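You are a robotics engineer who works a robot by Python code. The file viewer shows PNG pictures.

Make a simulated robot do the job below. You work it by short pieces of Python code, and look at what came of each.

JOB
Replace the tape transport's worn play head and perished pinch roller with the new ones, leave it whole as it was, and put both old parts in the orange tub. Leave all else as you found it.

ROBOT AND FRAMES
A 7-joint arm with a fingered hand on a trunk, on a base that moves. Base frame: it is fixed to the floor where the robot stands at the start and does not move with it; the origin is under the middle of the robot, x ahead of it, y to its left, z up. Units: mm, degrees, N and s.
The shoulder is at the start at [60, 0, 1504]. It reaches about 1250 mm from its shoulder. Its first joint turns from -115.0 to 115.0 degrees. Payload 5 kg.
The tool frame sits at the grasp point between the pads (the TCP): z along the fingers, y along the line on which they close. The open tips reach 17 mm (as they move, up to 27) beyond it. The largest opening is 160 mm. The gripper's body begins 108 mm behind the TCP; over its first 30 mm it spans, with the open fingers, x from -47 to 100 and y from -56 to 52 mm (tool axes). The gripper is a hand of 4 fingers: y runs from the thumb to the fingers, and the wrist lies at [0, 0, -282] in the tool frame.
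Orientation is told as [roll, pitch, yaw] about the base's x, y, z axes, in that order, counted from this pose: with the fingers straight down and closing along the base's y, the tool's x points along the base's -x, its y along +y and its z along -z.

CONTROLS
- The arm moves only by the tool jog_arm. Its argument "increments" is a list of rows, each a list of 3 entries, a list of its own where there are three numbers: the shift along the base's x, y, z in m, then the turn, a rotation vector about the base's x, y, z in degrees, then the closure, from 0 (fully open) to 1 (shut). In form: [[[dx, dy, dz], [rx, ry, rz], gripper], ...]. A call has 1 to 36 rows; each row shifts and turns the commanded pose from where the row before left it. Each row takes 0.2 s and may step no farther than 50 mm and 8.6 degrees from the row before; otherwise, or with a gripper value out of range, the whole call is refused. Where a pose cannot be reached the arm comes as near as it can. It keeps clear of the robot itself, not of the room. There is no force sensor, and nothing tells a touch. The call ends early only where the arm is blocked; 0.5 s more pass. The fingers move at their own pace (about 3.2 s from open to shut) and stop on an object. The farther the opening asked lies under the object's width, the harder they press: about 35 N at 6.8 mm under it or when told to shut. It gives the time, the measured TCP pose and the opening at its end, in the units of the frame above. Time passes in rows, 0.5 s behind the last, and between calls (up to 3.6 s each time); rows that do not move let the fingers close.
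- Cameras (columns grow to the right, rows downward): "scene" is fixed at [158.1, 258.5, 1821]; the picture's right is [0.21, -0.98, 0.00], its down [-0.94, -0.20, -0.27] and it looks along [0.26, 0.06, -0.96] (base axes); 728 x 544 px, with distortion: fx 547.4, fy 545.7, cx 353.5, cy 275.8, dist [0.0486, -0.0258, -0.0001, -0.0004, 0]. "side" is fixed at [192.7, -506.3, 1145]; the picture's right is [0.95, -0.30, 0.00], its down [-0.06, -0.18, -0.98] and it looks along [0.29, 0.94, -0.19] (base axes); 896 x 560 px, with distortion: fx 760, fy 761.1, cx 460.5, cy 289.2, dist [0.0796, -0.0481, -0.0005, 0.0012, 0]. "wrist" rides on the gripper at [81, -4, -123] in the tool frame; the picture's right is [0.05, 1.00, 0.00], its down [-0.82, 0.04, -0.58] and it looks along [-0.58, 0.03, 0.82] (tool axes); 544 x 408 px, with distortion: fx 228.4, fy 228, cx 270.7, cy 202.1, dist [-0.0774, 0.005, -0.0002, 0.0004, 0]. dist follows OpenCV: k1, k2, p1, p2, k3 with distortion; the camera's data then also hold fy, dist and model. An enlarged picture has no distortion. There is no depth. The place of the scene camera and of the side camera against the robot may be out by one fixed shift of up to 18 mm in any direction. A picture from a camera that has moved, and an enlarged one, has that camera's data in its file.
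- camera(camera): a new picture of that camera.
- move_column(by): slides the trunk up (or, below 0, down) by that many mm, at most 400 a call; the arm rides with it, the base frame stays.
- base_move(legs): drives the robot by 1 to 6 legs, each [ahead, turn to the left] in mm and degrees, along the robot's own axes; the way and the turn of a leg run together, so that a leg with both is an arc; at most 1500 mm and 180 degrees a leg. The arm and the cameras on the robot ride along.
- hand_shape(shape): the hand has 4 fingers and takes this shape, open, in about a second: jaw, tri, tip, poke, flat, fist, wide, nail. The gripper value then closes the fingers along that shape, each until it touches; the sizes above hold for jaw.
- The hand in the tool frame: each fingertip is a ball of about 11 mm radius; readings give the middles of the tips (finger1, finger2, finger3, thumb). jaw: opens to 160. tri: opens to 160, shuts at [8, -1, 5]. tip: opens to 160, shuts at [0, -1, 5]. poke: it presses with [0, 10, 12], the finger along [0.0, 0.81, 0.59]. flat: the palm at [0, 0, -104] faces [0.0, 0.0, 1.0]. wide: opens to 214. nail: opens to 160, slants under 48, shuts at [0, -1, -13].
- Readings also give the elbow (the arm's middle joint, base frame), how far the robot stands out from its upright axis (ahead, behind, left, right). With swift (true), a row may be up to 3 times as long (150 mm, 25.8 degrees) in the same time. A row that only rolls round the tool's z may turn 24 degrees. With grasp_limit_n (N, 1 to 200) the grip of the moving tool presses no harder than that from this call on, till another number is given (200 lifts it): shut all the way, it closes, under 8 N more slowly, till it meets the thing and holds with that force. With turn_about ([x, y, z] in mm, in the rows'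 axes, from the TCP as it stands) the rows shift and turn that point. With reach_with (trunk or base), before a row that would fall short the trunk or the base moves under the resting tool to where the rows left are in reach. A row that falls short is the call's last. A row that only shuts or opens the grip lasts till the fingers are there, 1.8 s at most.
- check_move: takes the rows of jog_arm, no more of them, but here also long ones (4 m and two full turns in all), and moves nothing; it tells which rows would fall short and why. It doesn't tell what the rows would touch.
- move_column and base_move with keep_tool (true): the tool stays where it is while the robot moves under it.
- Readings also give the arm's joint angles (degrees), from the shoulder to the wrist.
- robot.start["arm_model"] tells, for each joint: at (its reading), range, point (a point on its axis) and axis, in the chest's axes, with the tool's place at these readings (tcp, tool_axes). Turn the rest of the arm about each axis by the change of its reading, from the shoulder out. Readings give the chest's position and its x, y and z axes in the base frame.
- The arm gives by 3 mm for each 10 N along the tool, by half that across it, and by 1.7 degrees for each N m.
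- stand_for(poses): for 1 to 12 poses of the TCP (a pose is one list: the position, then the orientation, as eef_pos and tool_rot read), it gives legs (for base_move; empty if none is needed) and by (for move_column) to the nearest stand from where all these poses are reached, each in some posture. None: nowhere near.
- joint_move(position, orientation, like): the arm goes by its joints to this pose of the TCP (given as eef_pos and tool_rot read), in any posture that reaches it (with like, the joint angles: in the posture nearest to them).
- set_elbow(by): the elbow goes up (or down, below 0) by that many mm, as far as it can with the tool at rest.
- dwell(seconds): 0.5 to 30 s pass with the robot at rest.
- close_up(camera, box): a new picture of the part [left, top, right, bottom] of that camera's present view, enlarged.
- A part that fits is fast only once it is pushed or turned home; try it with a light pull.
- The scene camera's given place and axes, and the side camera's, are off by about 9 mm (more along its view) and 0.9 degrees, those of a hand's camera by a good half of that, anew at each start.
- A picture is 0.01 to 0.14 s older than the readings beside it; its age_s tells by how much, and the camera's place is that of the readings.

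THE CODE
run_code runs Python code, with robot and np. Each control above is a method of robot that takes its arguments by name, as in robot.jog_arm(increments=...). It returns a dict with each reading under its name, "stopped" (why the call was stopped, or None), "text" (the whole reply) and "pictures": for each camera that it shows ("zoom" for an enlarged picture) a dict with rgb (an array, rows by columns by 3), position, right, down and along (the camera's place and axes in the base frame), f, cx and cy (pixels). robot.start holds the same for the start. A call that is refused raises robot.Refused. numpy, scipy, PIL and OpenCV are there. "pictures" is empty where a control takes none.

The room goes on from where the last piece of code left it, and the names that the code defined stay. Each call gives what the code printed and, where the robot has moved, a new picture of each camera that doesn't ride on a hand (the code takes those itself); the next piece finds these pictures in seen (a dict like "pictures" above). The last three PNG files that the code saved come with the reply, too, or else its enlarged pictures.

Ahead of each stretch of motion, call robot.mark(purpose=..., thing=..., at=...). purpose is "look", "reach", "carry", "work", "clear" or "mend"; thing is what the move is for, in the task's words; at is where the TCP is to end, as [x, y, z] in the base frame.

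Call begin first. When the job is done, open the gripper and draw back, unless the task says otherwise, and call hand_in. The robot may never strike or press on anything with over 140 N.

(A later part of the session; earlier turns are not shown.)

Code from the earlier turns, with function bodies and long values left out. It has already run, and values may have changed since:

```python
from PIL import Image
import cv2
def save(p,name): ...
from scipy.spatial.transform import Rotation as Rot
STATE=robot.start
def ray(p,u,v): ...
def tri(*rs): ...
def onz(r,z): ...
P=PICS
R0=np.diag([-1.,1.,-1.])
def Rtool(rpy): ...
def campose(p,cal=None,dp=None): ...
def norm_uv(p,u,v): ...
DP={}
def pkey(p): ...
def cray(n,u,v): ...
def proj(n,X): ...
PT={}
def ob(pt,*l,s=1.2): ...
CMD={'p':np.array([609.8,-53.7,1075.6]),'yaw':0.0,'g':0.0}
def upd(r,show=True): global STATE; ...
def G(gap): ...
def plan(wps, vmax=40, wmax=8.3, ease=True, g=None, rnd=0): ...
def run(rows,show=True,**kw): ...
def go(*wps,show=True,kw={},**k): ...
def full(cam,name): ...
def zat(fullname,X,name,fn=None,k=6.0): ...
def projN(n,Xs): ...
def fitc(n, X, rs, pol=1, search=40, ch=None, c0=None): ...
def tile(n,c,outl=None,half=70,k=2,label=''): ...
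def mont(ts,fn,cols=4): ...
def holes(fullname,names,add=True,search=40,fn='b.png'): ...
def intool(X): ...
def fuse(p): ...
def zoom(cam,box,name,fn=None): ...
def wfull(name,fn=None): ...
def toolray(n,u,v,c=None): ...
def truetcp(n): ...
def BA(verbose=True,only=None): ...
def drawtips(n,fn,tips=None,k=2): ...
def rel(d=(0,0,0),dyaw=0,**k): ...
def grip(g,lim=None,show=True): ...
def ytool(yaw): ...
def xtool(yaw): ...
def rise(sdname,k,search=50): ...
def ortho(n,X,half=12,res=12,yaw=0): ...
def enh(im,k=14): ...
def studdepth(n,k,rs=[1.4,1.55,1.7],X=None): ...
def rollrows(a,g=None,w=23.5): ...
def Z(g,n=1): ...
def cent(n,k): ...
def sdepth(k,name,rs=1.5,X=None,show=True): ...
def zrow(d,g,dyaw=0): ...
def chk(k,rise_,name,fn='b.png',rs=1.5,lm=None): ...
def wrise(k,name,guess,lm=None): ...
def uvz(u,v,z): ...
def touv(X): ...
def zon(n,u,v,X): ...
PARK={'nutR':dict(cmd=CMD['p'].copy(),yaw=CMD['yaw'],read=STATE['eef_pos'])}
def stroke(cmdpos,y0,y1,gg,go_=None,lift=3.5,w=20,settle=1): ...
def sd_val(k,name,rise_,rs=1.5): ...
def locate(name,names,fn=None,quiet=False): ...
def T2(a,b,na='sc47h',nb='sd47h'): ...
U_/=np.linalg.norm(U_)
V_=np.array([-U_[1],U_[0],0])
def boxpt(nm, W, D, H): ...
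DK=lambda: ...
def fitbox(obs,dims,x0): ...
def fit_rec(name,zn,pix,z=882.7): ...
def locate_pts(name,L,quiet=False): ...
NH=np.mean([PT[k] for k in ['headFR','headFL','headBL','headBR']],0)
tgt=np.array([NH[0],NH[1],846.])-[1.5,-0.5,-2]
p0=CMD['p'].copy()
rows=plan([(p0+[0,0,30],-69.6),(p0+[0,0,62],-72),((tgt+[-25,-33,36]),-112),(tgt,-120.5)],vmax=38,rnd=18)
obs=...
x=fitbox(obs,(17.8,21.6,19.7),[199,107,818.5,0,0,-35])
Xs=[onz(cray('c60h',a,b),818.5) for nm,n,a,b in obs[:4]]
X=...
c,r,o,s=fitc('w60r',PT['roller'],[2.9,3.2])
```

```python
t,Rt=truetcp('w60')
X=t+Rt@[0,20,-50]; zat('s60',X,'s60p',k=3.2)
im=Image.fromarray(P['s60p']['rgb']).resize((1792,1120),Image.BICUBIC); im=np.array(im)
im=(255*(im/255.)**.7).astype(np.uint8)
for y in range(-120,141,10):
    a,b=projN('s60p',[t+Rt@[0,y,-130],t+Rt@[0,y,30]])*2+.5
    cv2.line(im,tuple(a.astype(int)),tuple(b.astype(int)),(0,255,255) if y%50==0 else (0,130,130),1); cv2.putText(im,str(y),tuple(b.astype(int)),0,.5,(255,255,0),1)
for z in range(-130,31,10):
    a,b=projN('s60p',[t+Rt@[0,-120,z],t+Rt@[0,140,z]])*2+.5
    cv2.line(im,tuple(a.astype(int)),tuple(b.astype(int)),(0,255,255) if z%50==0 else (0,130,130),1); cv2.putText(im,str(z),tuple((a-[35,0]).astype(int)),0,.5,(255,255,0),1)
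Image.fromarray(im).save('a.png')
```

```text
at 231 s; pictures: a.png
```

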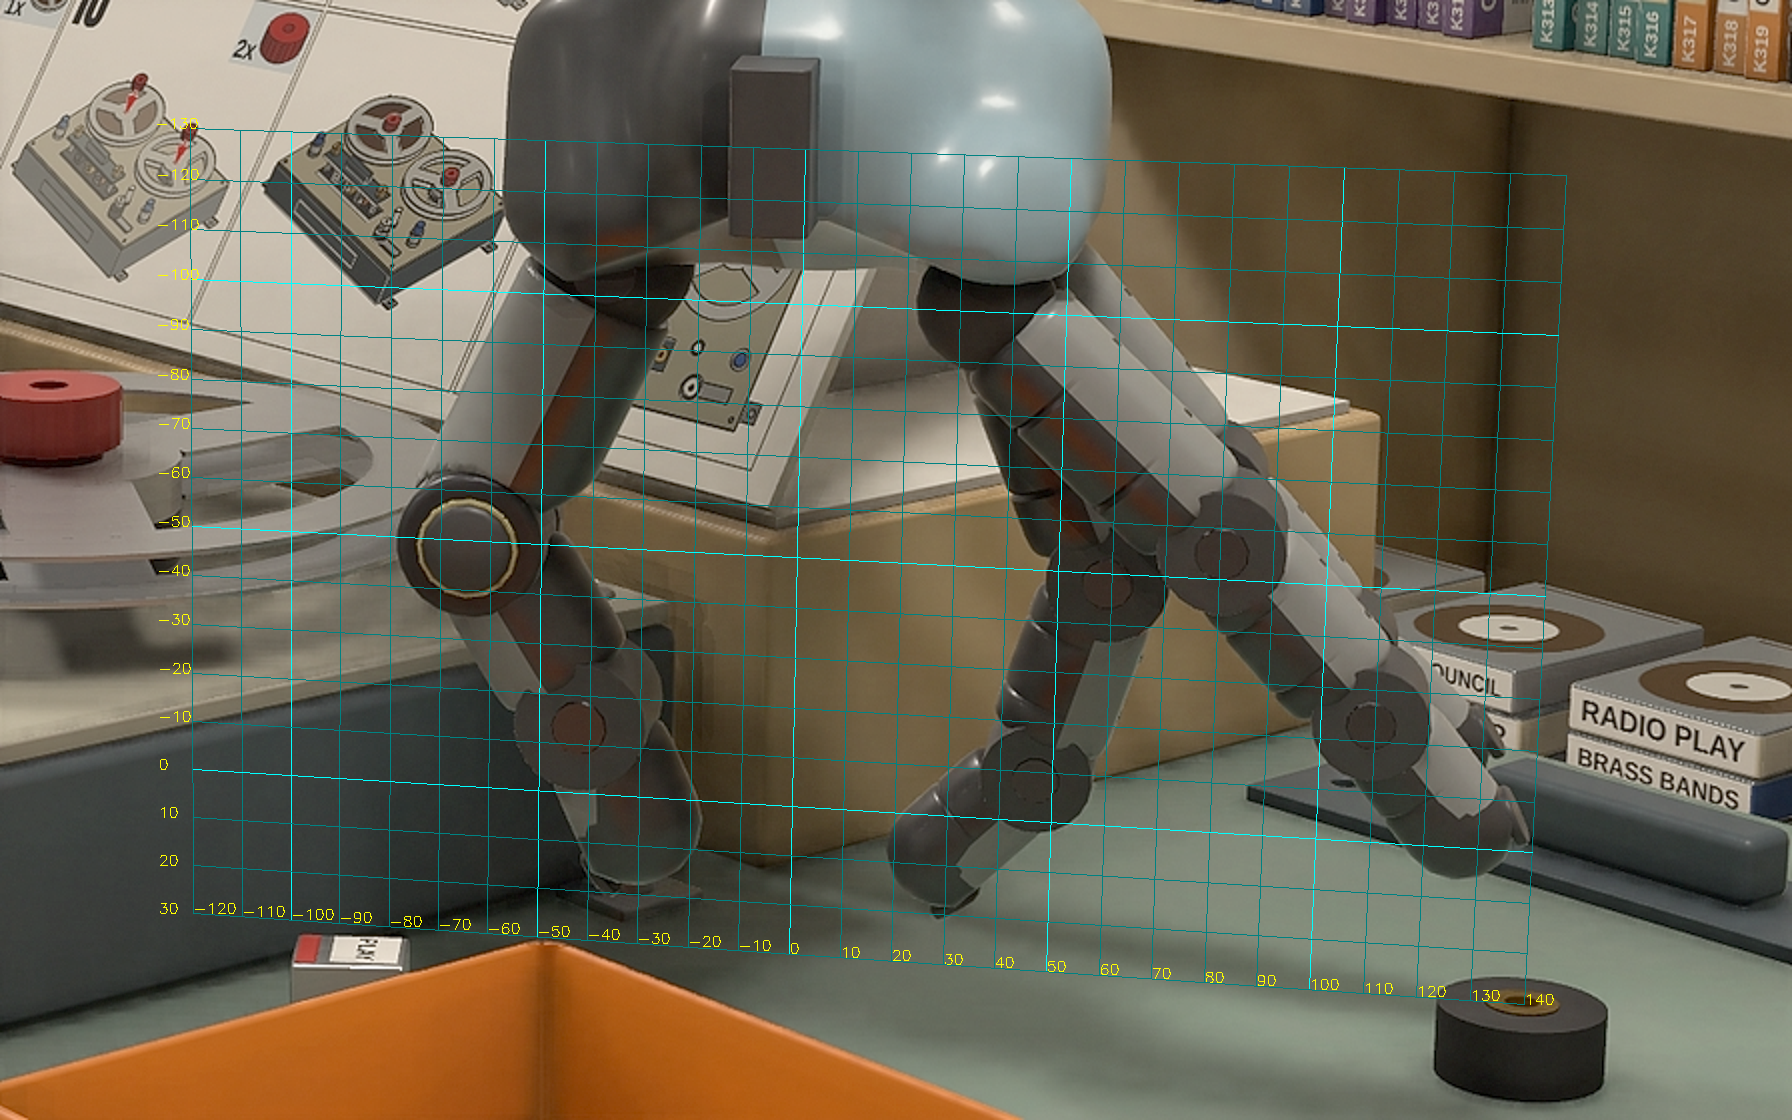

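```python
H2=uvz(197.0,106.0,818.4)
robot.mark(purpose='mend',thing='new play head',at=[float(H2[0]),float(H2[1]),820.])
off=np.array([1.9,-0.7,-2.0])
tgt=np.array([H2[0],H2[1],846.])-off
p0=CMD['p'].copy()
rows=plan([((p0+tgt)/2+[0,0,14],-109),(tgt,-97.5)],vmax=16,wmax=5,rnd=40,g=G(33))
print(len(rows)); run(rows)
wfull('w61','a.png'); zat('w61',H2-[0,0,6],'w61h','b.png',k=4)
```

```text
8
t 233.4 pos [487.4, 360.6, 846.8] rot [0.3, -0.1, -97.2] gap 33.2 stop None | cmd [485.5 360.1 848. ] -97.5 0.794
   tips [[29.9, 122.7, -13.3], [0.8, 27.3, 7.5], [-29.6, 124.9, -14.5], [0.2, -30.5, 4.0]] J [-44.2, 75.4, -4.7, 102.2, 62.5, 4.8, -12.0] elb [413.3, 344.9, 1584.5]
at 233 s; pictures: scene, side, a.png, b.png
```

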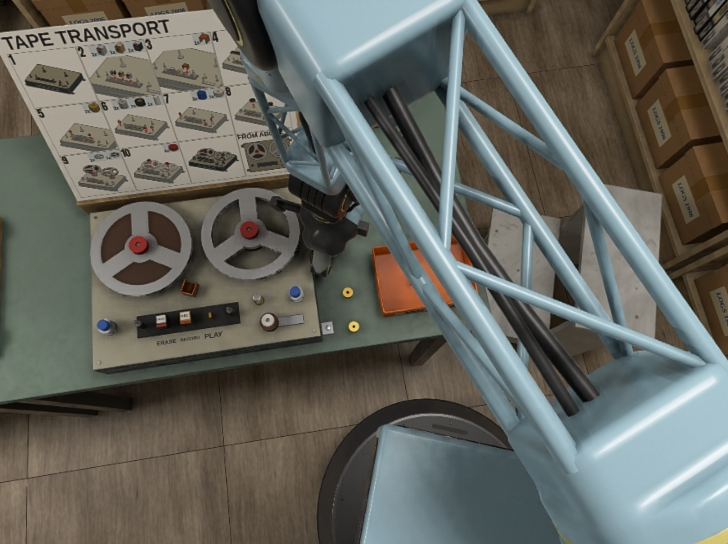

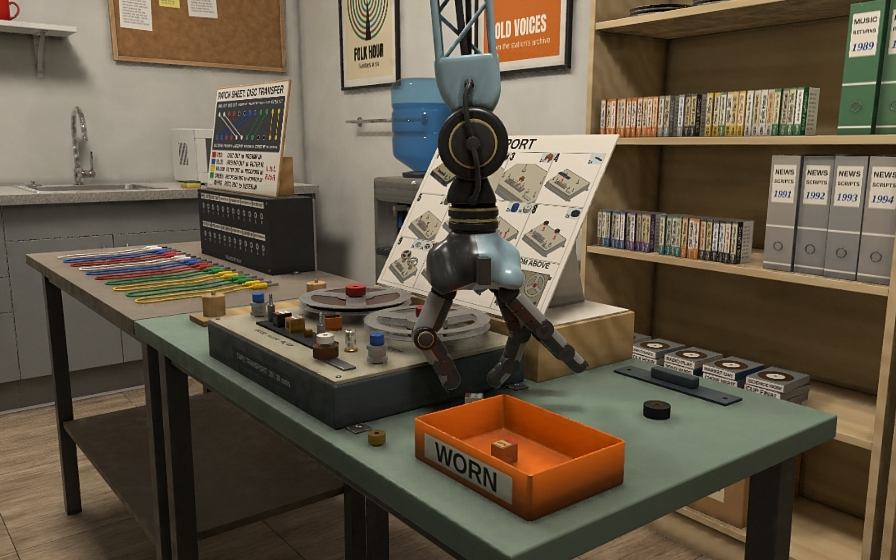

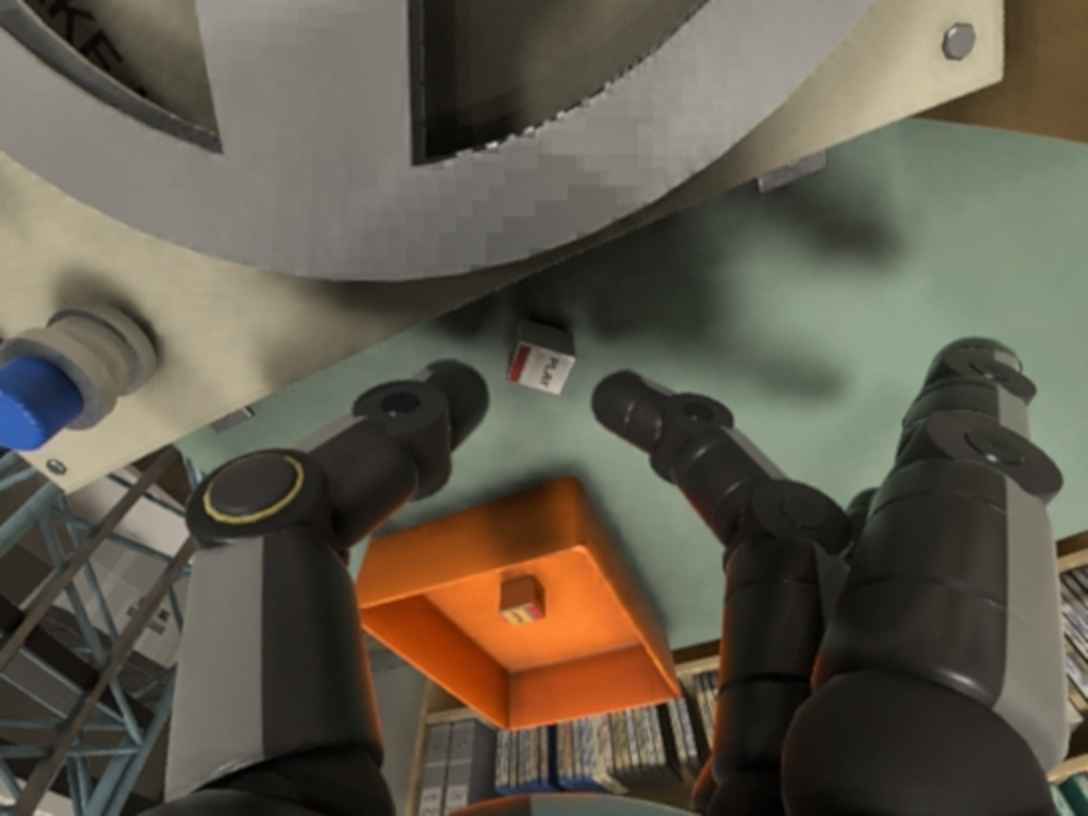

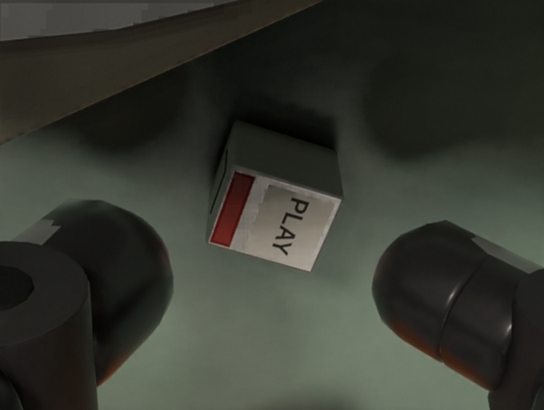

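```python
t,Rt=truetcp('w61')
c=[(235,167),(342,199),(311,271),(208,242)]
Xs=np.array([onz(cray('w61h',*q),818.4) for q in c]); print([touv(X).round(1) for X in Xs]); C=Xs.mean(0); print(touv(C),Rt.T@(C-t), touv(t))
d=touv(Xs[1]+Xs[2]-C)-touv(Xs[0]+Xs[3]-C); print('rho',np.degrees(np.arctan2(-d[0],d[1])))
# deck top edge in this picture
for q in [(0,143),(160,72),(320,2)]: print(touv(onz(cray('w61h',*q),859)))
```

```text
[array([183.5, 104.7, 818.4]), array([197.8, 119.9, 818.4]), array([210.3, 108.3, 818.4]), array([195.8,  93. , 818.4])]
[196.84943188 106.4966183  818.4       ] [-0.71895462  0.50038861 28.47974012] [195.8571362  106.25025466 846.87485796]
rho -43.271681381994775
[149.11248442  89.03895661 859.        ]
[149.23241342 112.31233131 859.        ]
[149.4499888  133.48773674 859.        ]
at 233 s; pictures: none, as the robot has not moved
```

```python
d=(C-t); d[2]=0
go((CMD['p']+d+[0,0,-26.3],-97.0),vmax=9)
grip(G(14),10)
wfull('w62'); zoom('wrist',[205,160,345,240],'w62p','a.png')
```

```text
t 234.6 pos [488.5, 358.3, 820.4] rot [0.3, -0.1, -97.2] gap 33.2 stop None | cmd [486.1 359.3 821.7] -97.0 0.794
   tips [[30.4, 122.2, -13.3], [0.8, 27.3, 7.5], [-29.6, 124.9, -14.5], [0.2, -30.5, 4.0]] J [-43.0, 78.3, -3.6, 99.8, 62.1, 3.6, -12.3] elb [424.5, 340.1, 1562.5]
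t 235.9 pos [487.3, 358.0, 819.9] rot [0.3, 0.0, -97.2] gap 21.5 stop None | cmd [486.1 359.3 821.7] -97.0 0.912
   tips [[30.0, 110.4, -3.7], [-0.2, 19.4, 4.7], [-29.6, 111.2, -3.5], [-0.4, -21.9, 2.3]] J [-43.0, 78.3, -3.5, 99.8, 62.0, 3.5, -12.4] elb [422.5, 339.6, 1558.7]
at 236 s; pictures: scene, side, a.png
```

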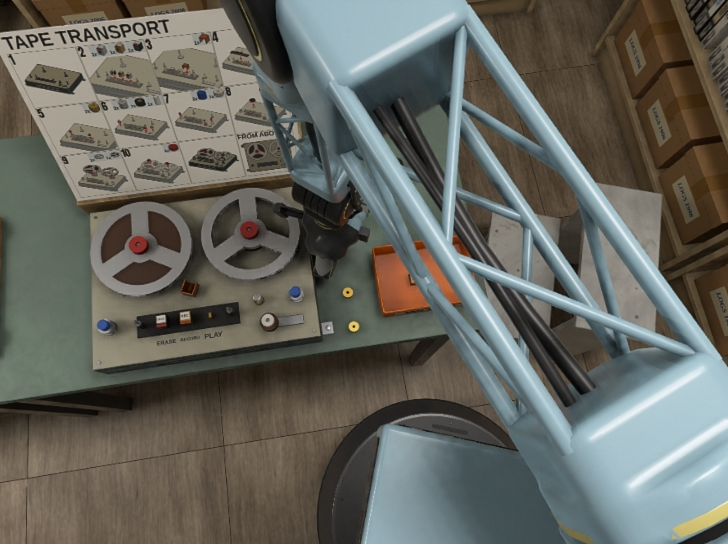

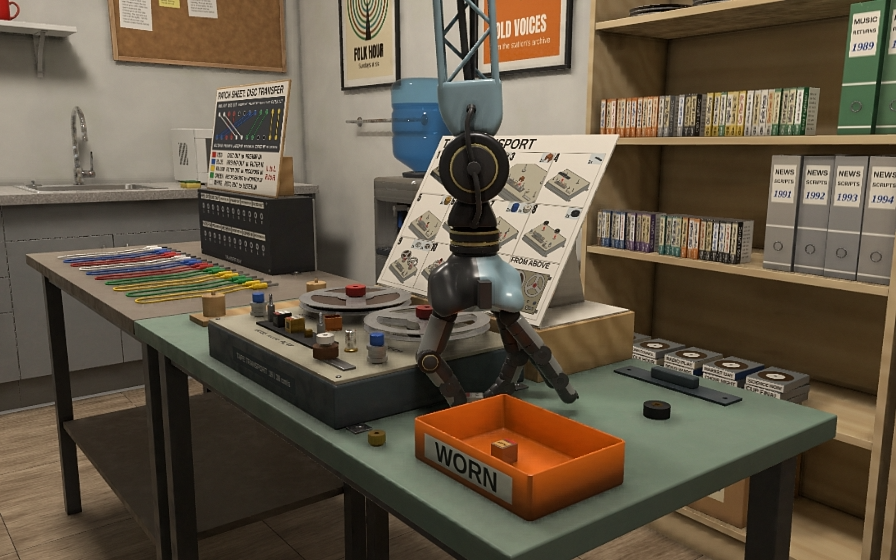

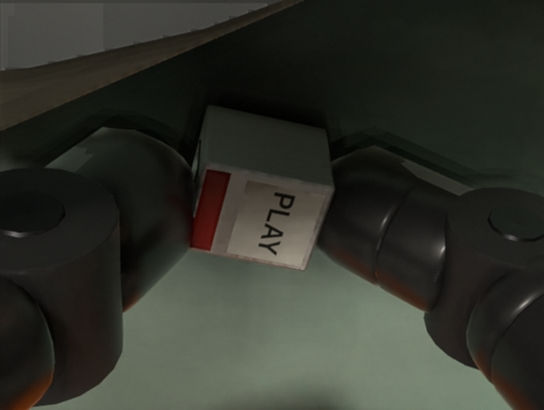

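```python
t,Rt=truetcp('w62')
c=[(203,162),(336,186),(306,270),(188,248)]
Xs=np.array([onz(cray('w62p',*q),818.4) for q in c]); C=Xs.mean(0); print(touv(C),Rt.T@(C-t), touv(t))
d=touv(Xs[1]+Xs[2]-C)-touv(Xs[0]+Xs[3]-C); print('rho',np.degrees(np.arctan2(-d[0],d[1])))
x=fitbox([('TFL','w62p',203,162),('TBL','w62p',336,186),('TBR','w62p',306,270),('TFR','w62p',188,248),('BFL','w62p',208,103),('BBL','w62p',326,128)],(17.8,21.6,19.7),[197,106,818.4,0,0,-36])
```

```text
[197.545095   107.05132946 818.4       ] [1.68708771 1.00003618 1.26393083] [198.57378329 105.37687543 819.65772118]
rho -37.37951933052905
box uvz [197.56 106.96 818.35] rot(u,v,z) [  0.2  -0.4 -37.1] res 3.2
at 236 s; pictures: none, as the robot has not moved
```

```python
H3=uvz(223,138,818.4)
robot.mark(purpose='carry',thing='new play head',at=[float(H3[0]),float(H3[1]),820.])
p0=CMD['p'].copy(); d=H3-C; d[2]=0
go((p0+[0,0,7]+d*.1,-96),(p0+d*.9+[0,0,7],-73),(p0+d+[0,0,0.3],-71.5),vmax=10,wmax=6,rnd=5)
wfull('w63'); zoom('wrist',[205,160,345,240],'w63p','a.png')
```

```text
t 238.0 pos [525.0, 344.9, 820.0] rot [0.2, -0.1, -71.3] gap 21.7 stop None | cmd [524.  346.2 822. ] -71.5 0.912
   tips [[30.2, 95.2, 3.3], [-0.5, 18.6, 5.7], [-29.6, 95.2, 3.9], [-0.4, -21.9, 2.3]] J [-40.7, 78.8, -5.1, 96.7, 47.7, 6.5, -26.2] elb [437.7, 322.5, 1555.5]
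at 238 s; pictures: scene, side, a.png
```

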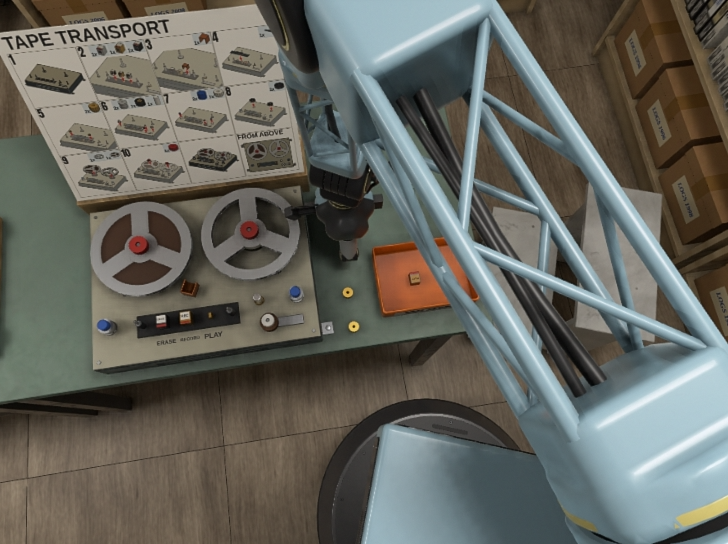

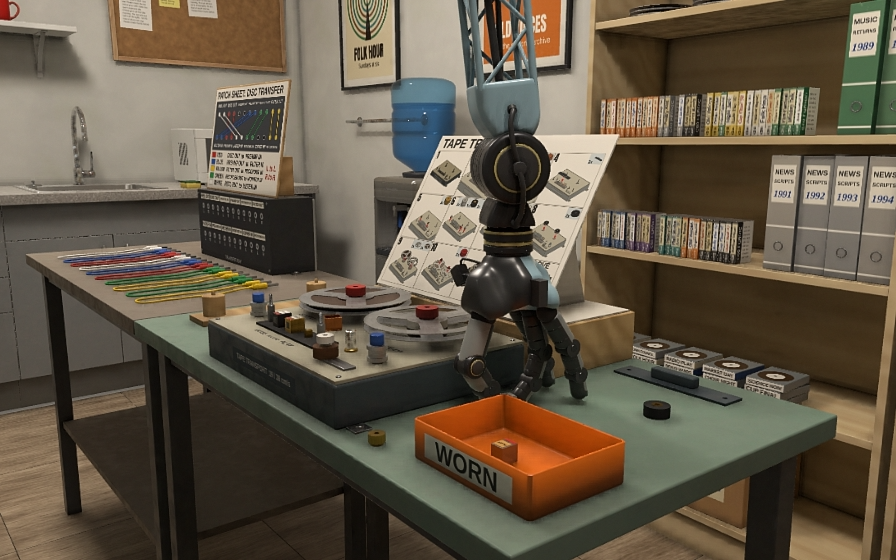

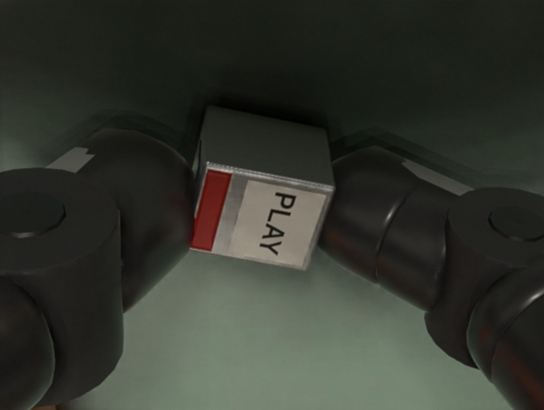

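```python
t,Rt=truetcp('w63'); H3=t+Rt@[1.7,1.0,1.3]; print(touv(H3))
robot.mark(purpose='reach',thing='new play head',at=[float(H3[0]),float(H3[1]),819.5])
p0=CMD['p'].copy(); g=G(33)
tgt=np.array([H3[0]-1.5,H3[1]+1.0,850.])
rows=Z(g)+plan([(p0+[0,0,26],-71.5),(uvz(238,120,885),-58),(uvz(246,108,918),-15),(uvz(238,116,920),70),(tgt+[0,0,45],96),(tgt,98.6)],vmax=17,wmax=8.4,rnd=14,g=g)
print(len(rows)); run(rows)
wfull('w64','a.png'); zat('w64',H3-[0,0,6],'w64h','b.png',k=4)
```

```text
[222.20511143 137.31395377 819.07121236]
28
t 244.8 pos [525.3, 347.3, 847.5] rot [0.3, 0.4, 98.7] gap 31.0 stop None | cmd [524.1 347.7 850. ] 98.6 0.794
   tips [[29.9, 124.8, -15.2], [-0.1, 27.8, 6.8], [-30.2, 125.2, -14.8], [-0.3, -29.0, 4.1]] J [-32.7, 76.0, 4.3, 98.5, -36.0, 7.3, -118.8] elb [472.2, 273.0, 1581.3]
at 245 s; pictures: scene, side, a.png, b.png
```

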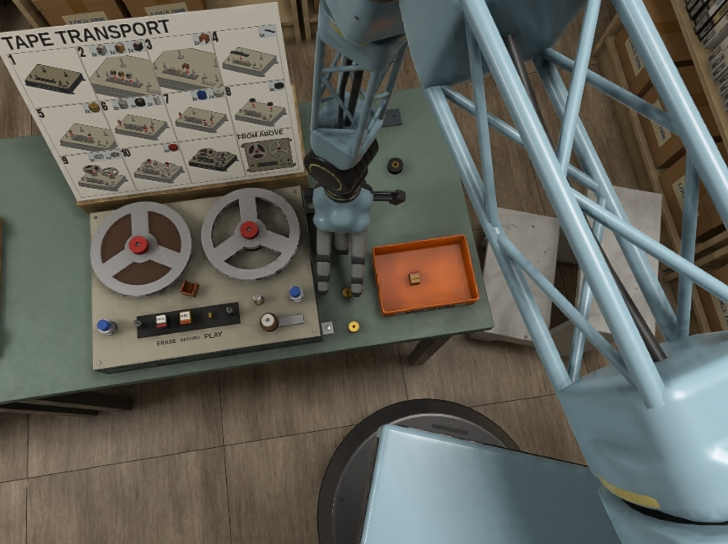

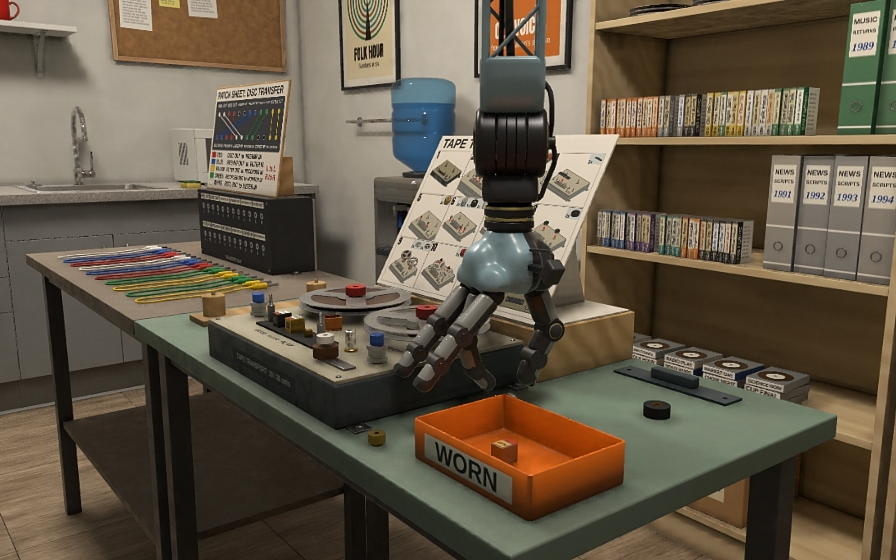

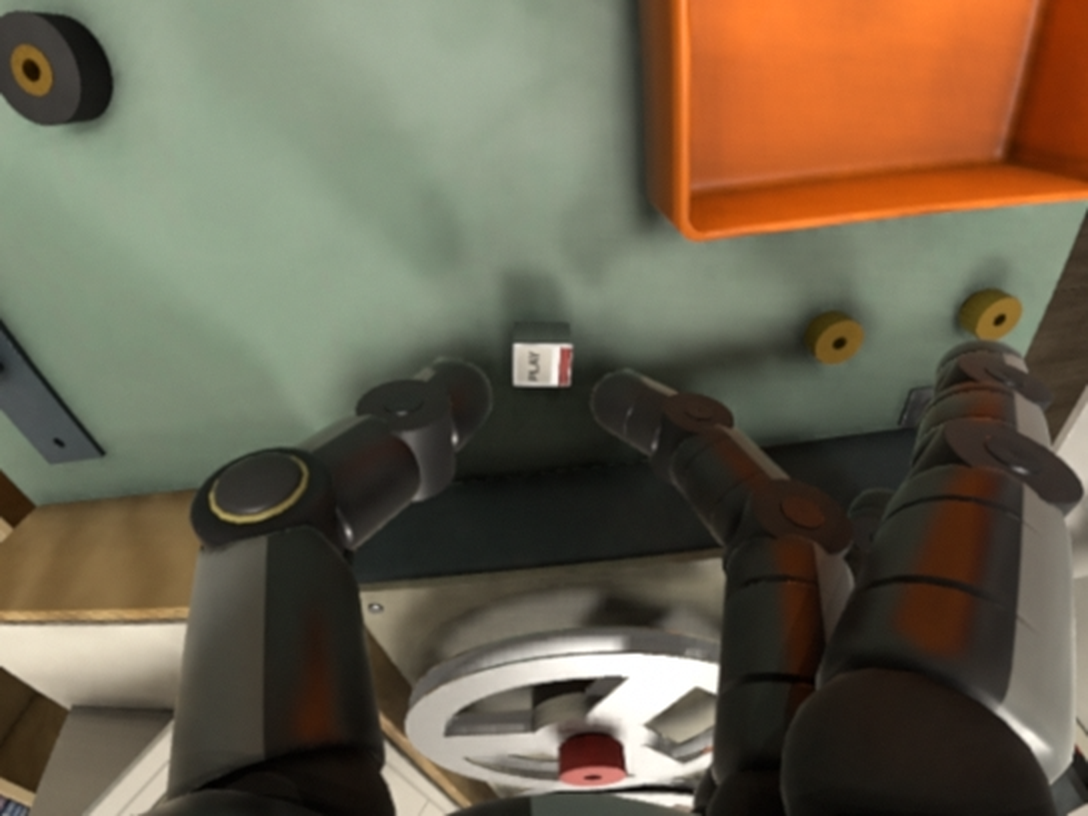

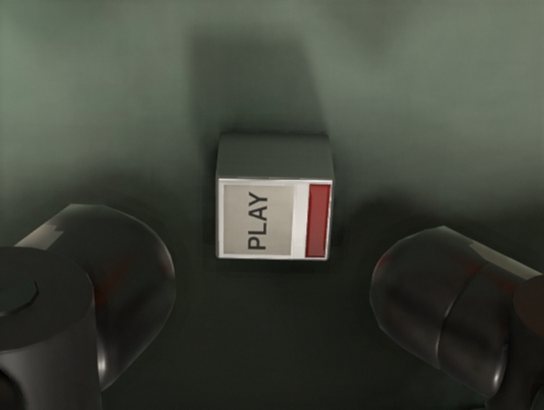

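```python
t,Rt=truetcp('w64')
c=dict(TBR=(215.5,176),TFR=(334,179),TFL=(328,261),TBL=(215.5,258))
Xs=np.array([onz(cray('w64h',*q),818.4) for q in c.values()]); C=Xs.mean(0); print(touv(C),Rt.T@(C-t), touv(t))
x=fitbox([(k,'w64h',*q) for k,q in c.items()]+[('BBR','w64h',220,132),('BFR','w64h',328,135)],(17.8,21.6,19.7),[222,137,818.4,0,0,-11])
print(Rot.from_matrix(Rt@R0.T).as_euler('xyz',degrees=True))
```

```text
[222.25093564 137.12543698 818.4       ] [ 0.44192797  0.69696969 29.41013259] [221.8279328  138.10086082 847.8024928 ]
box uvz [222.61 137.09 819.08] rot(u,v,z) [ -0.2   1.  -10.4] res 0.7
[ 0.33390071  0.3342717  98.66361951]
at 245 s; pictures: none, as the robot has not moved
```

```python
d=(C-t)-0.6*ytool(99); d[2]=0
go((CMD['p']+d+[0,0,-27.9],99.9),vmax=9)
grip(G(14),12)
wfull('w65'); zoom('wrist',[205,160,345,240],'w65p','a.png')
```

```text
t 246.3 pos [525.2, 347.6, 819.3] rot [0.4, -0.1, 100.0] gap 31.0 stop None | cmd [523.9 347.1 822.1] 99.9 0.794
   tips [[29.9, 124.8, -15.2], [-0.1, 27.8, 6.8], [-30.2, 125.2, -14.8], [-0.3, -29.0, 4.1]] J [-32.4, 79.1, 4.3, 96.0, -37.3, 6.5, -119.5] elb [478.5, 271.4, 1554.4]
t 247.7 pos [525.4, 347.5, 819.3] rot [0.4, -0.1, 100.0] gap 18.8 stop None | cmd [523.9 347.1 822.1] 99.9 0.912
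   tips [[30.0, 111.1, -4.6], [0.0, 18.5, 6.1], [-29.7, 112.5, -4.0], [0.0, -21.2, 4.5]] J [-32.4, 79.1, 4.3, 96.0, -37.2, 6.5, -119.5] elb [478.5, 271.4, 1554.4]
at 248 s; pictures: scene, side, a.png
```

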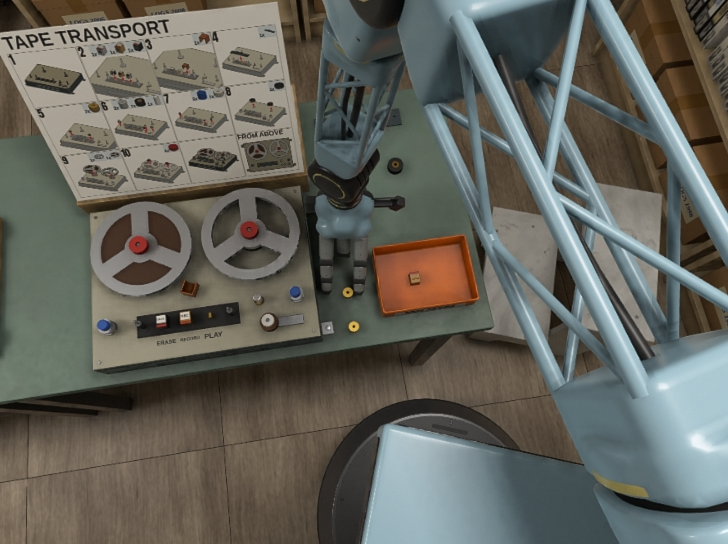

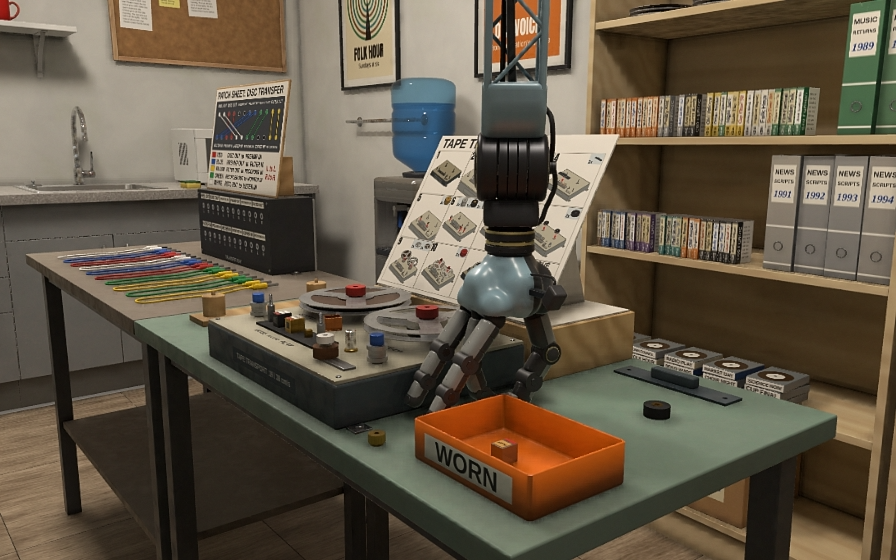

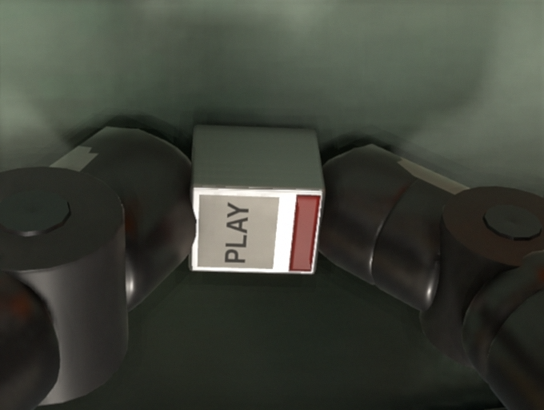

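```python
SEAT=uvz(-37.15,-0.2,882.7)
robot.mark(purpose='carry',thing='new play head',at=[float(SEAT[0]),float(SEAT[1]),883.3])
p0=CMD['p'].copy(); off=np.array([1.8,-1.0,-2.6])
tgt=np.array([SEAT[0],SEAT[1],904.])-off
rows=plan([(p0+[0,0,60],100),(uvz(205,125,950),102),(uvz(-25,5,955),109.5),(tgt+[0,0,28],110)],vmax=28,rnd=30)
CMDs=dict(CMD); CMD['p']=tgt+[0,0,28]; CMD['yaw']=110; r2=plan([(tgt,110)],vmax=8); CMD.update(CMDs)
print(len(rows),len(r2)); run(rows+r2)
t,Rt=locate('w66',['nutW','redR','redL','screwFR','screwFL','studR','studL'],'c.png'); wfull('w66f','a.png'); zoom('wrist',[205,140,345,245],'w66p','b.png')
```

```text
17 6
t 252.6 pos [304.6, 541.2, 902.9] rot [0.3, 0.0, 110.3] gap 18.7 stop None | cmd [304.3 542.7 906.6] 110.0 0.912
   tips [[30.7, 95.7, 5.1], [0.0, 18.5, 6.1], [-29.8, 97.6, 4.4], [0.0, -21.2, 4.5]] J [-60.1, 69.8, 5.9, 101.9, -31.8, 10.0, -106.3] elb [293.9, 423.4, 1634.9]
w66 true [305.8  541.67 904.1 ] uv [-37.25  -0.45] rpy [  0.35  -0.1  110.23] sd [0.07 0.06 0.14] true-cmd [ 1.53 -1.   -2.5 ] used ['nutW', 'screwFL', 'studR', 'studL'] res [-0.2 -0.2 -0.1  1.   0.3  0.2 -0.3 -0.5]
at 253 s; pictures: scene, side, c.png, a.png, b.png
```

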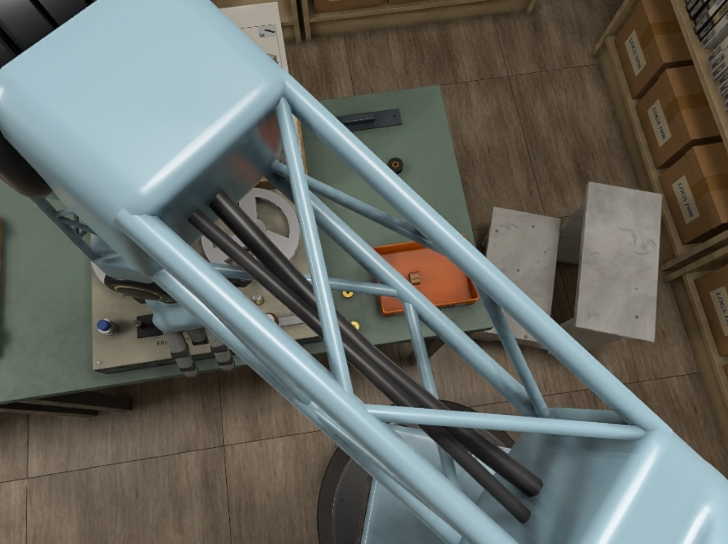

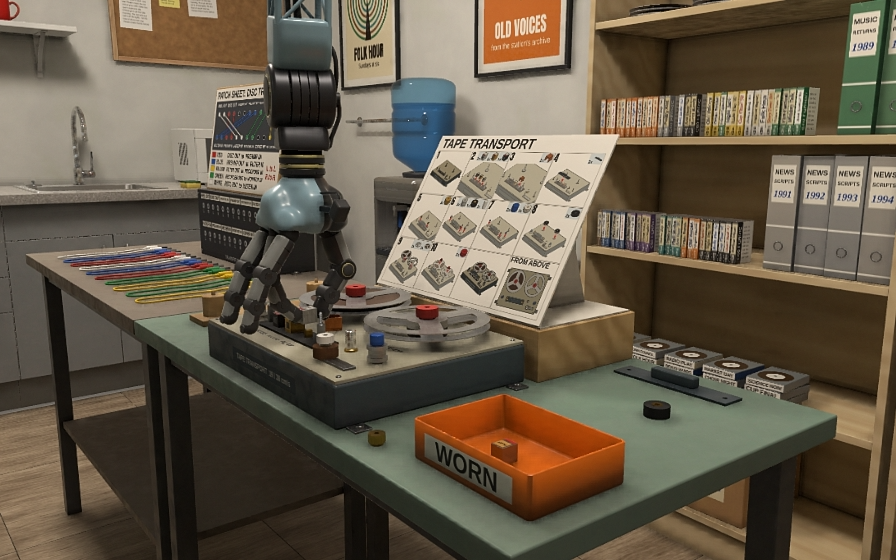

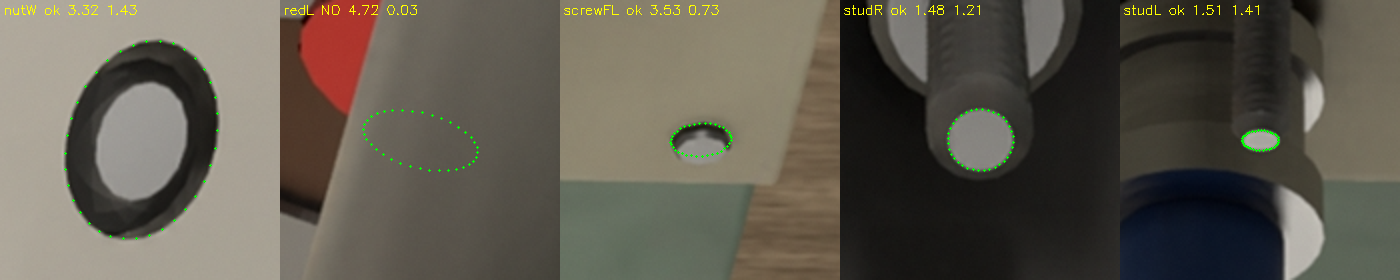

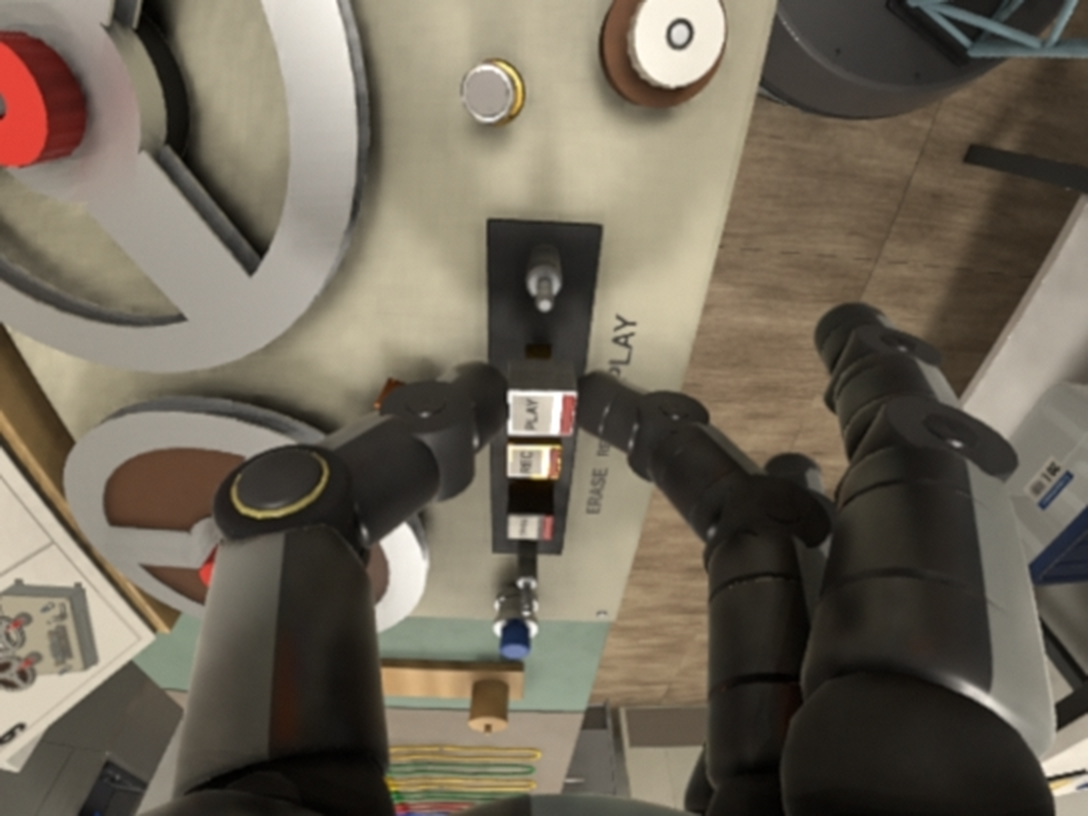

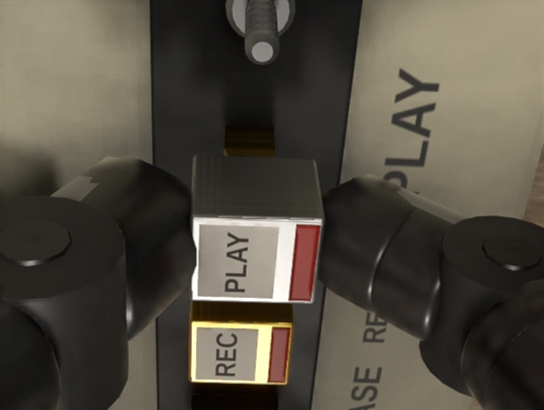

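```python
DP[pkey(P['w66p'])]=DP[pkey(P['w66'])]
zat('w66',SEAT+[0,0,4],'w66z'); Image.fromarray((255*(P['w66z']['rgb']/255.)**.7).astype(np.uint8)).resize((1088,816),Image.BICUBIC).save('a.png')
full('side','s66'); zat('s66',SEAT+[0,0,0],'s66z'); Image.fromarray((255*(P['s66z']['rgb']/255.)**.7).astype(np.uint8)).crop((248,130,648,430)).resize((1200,900),Image.BICUBIC).save('b.png')
```

```text
at 253 s; pictures: a.png, b.png
```

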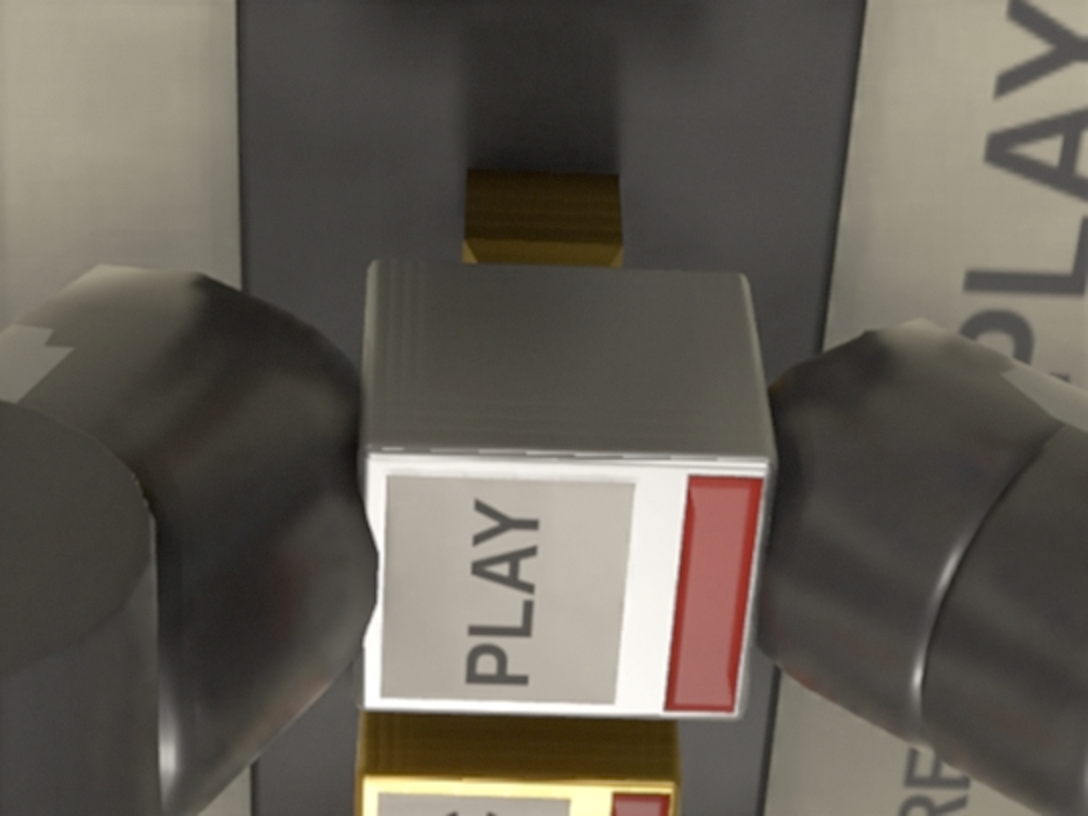

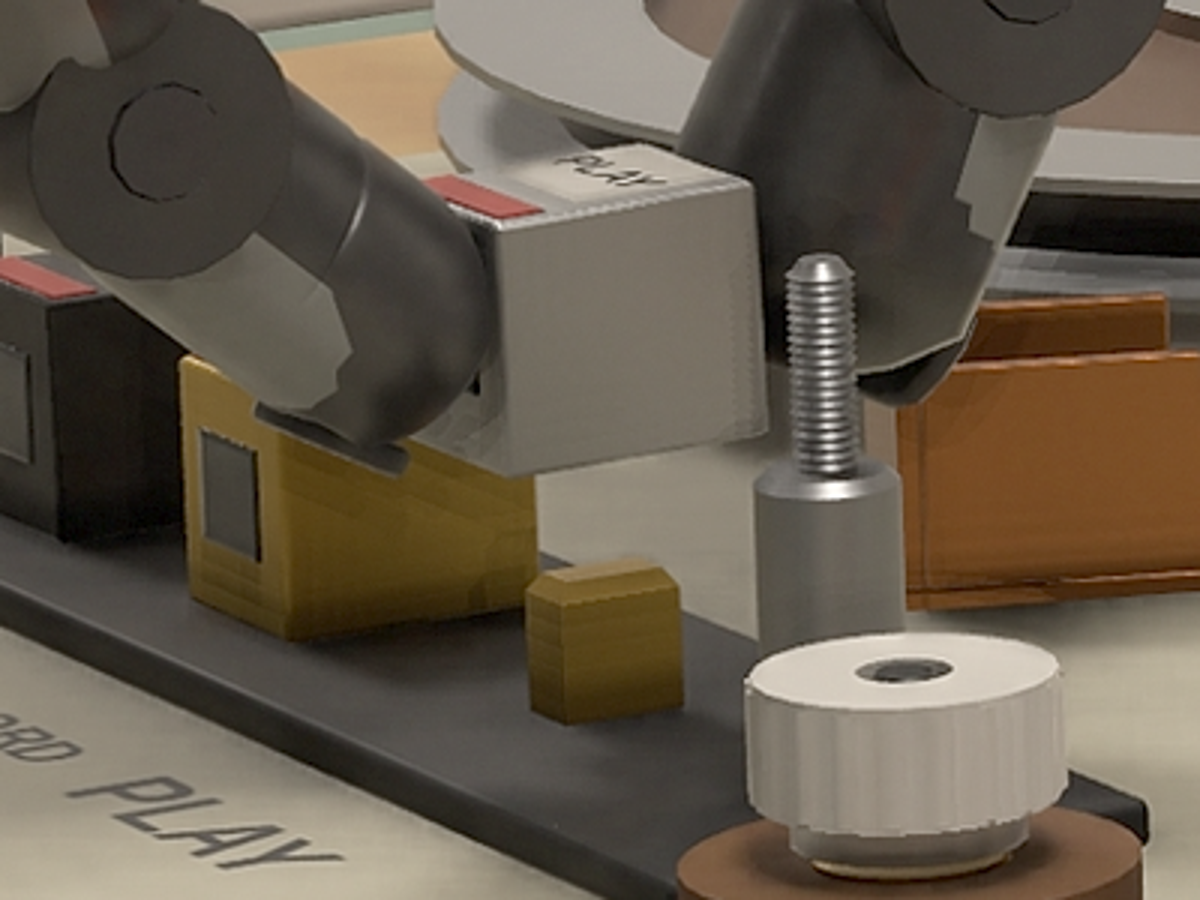

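```python
def W(a,b): return ((a-.5)/2,(b-.5)/2)
def S(a,b): return (248+(a-1)/3,130+(b-1)/3)
obs=[('TBR','w66z',*W(361,449)),('TFR','w66z',*W(779,456)),('TFL','w66z',*W(744,720)),('TBL','w66z',*W(359,712)),('BBR','w66z',*W(369,259)),('BFR','w66z',*W(747,272)),
     ('TFR','s66z',*S(496,226)),('TBR','s66z',*S(754,181)),('BFR','s66z',*S(508,477)),('BBR','s66z',*S(768,433)),('TBL','s66z',*S(640,141))]
x=fitbox(obs,(17.8,21.6,19.7),[-37,0,903,0,0,0])
Rm=Rot.from_euler('xyz',x[3:],degrees=True).as_matrix(); print('bottom centre',x[:3]+Rm@[0,0,-19.7])
x1=fitbox(obs[:6],(17.8,21.6,19.7),[-37,0,903,0,0,0]); Rm=Rot.from_euler('xyz',x1[3:],degrees=True).as_matrix(); print('bottom centre',x1[:3]+Rm@[0,0,-19.7])
pb=[tri(cray('w66z',*W(619,174)),cray('s66z',*S(567,723))),tri(cray('w66z',*W(467,169)),cray('s66z',*S(684,705))),tri(cray('w66z',*W(622,243)),cray('s66z',*S(563,606))),tri(cray('w66z',*W(464,238)),cray('s66z',*S(681,588)))]
for X,e in pb: print(touv(X).round(2),np.round(e,2))
print('peg FL bottom',touv(onz(cray('s66z',*S(531,709)),pb[0][0][2])), 'FL shoulder',touv(onz(cray('s66z',*S(526,591)),pb[2][0][2])))
```

```text
box uvz [-37.44  -1.06 904.01] rot(u,v,z) [1.3 0.2 0.1] res 1.9
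bottom centre [-37.50808274  -0.61879545 884.31594165]
box uvz [-37.56  -1.04 903.78] rot(u,v,z) [ 1.4  0.2 -0. ] res 1.7
bottom centre [-37.62450964  -0.56952389 884.08682585]
[-33.81  -4.98 863.  ] [0.01 0.01]
[-34.     4.98 862.8 ] [0.03 0.03]
[-33.8   -4.94 872.19] [0.01 0.01]
[-33.94   5.01 872.07] [0.06 0.06]
peg FL bottom [-39.31517214  -5.20039867 862.99564338] FL shoulder [-39.79299954  -5.01457544 872.18601962]
at 253 s; pictures: none, as the robot has not moved
```

```python
print('nail',touv(zon('s66z',*S(400,476),uvz(-37,-19,880))), touv(zon('s66z',*S(895,406),uvz(-37,26,880))))
p0=CMD['p'].copy(); d=0.55*U_+0.6*V_
go((p0+d+[0,0,-5],110),(p0+d+[0,0,-16],110),vmax=4)
t,Rt=locate('w67',['nutW','screwFL','studR','studL']); zat('w67',SEAT+[0,0,-4],'w67z'); Image.fromarray((255*(P['w67z']['rgb']/255.)**.7).astype(np.uint8)).resize((1088,816),Image.BICUBIC).save('a.png')
def sidecrop(name,X,fn):
    full('side',name); zat(name,X,name+'z'); Image.fromarray((255*(P[name+'z']['rgb']/255.)**.7).astype(np.uint8)).crop((248,130,648,430)).resize((1200,900),Image.BICUBIC).save(fn)
sidecrop('s67',SEAT,'b.png')
```

```text
nail [-36.00645532 -16.95002557 883.72605428] [-37.22243992  25.57984412 882.80151057]
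t 254.1 pos [306.1, 541.2, 888.9] rot [0.3, 0.0, 110.3] gap 19.3 stop None | cmd [305.  542.4 890.6] 110.0 0.912
   tips [[30.7, 95.7, 5.1], [-0.8, 18.1, 5.5], [-29.8, 97.6, 4.4], [0.0, -21.2, 4.5]] J [-60.3, 71.5, 5.7, 100.6, -32.1, 9.6, -106.2] elb [295.8, 428.3, 1619.7]
w67 true [306.67 541.64 888.91] uv [-36.92   0.35] rpy [  0.37  -0.1  110.24] sd [0.06 0.05 0.12] true-cmd [ 1.65 -0.72 -1.69] used ['nutW', 'screwFL', 'studR', 'studL'] res [-0.3 -0.1  0.   1.3  0.4  0.2 -0.4 -0.8]
at 254 s; pictures: scene, side, a.png, b.png
```

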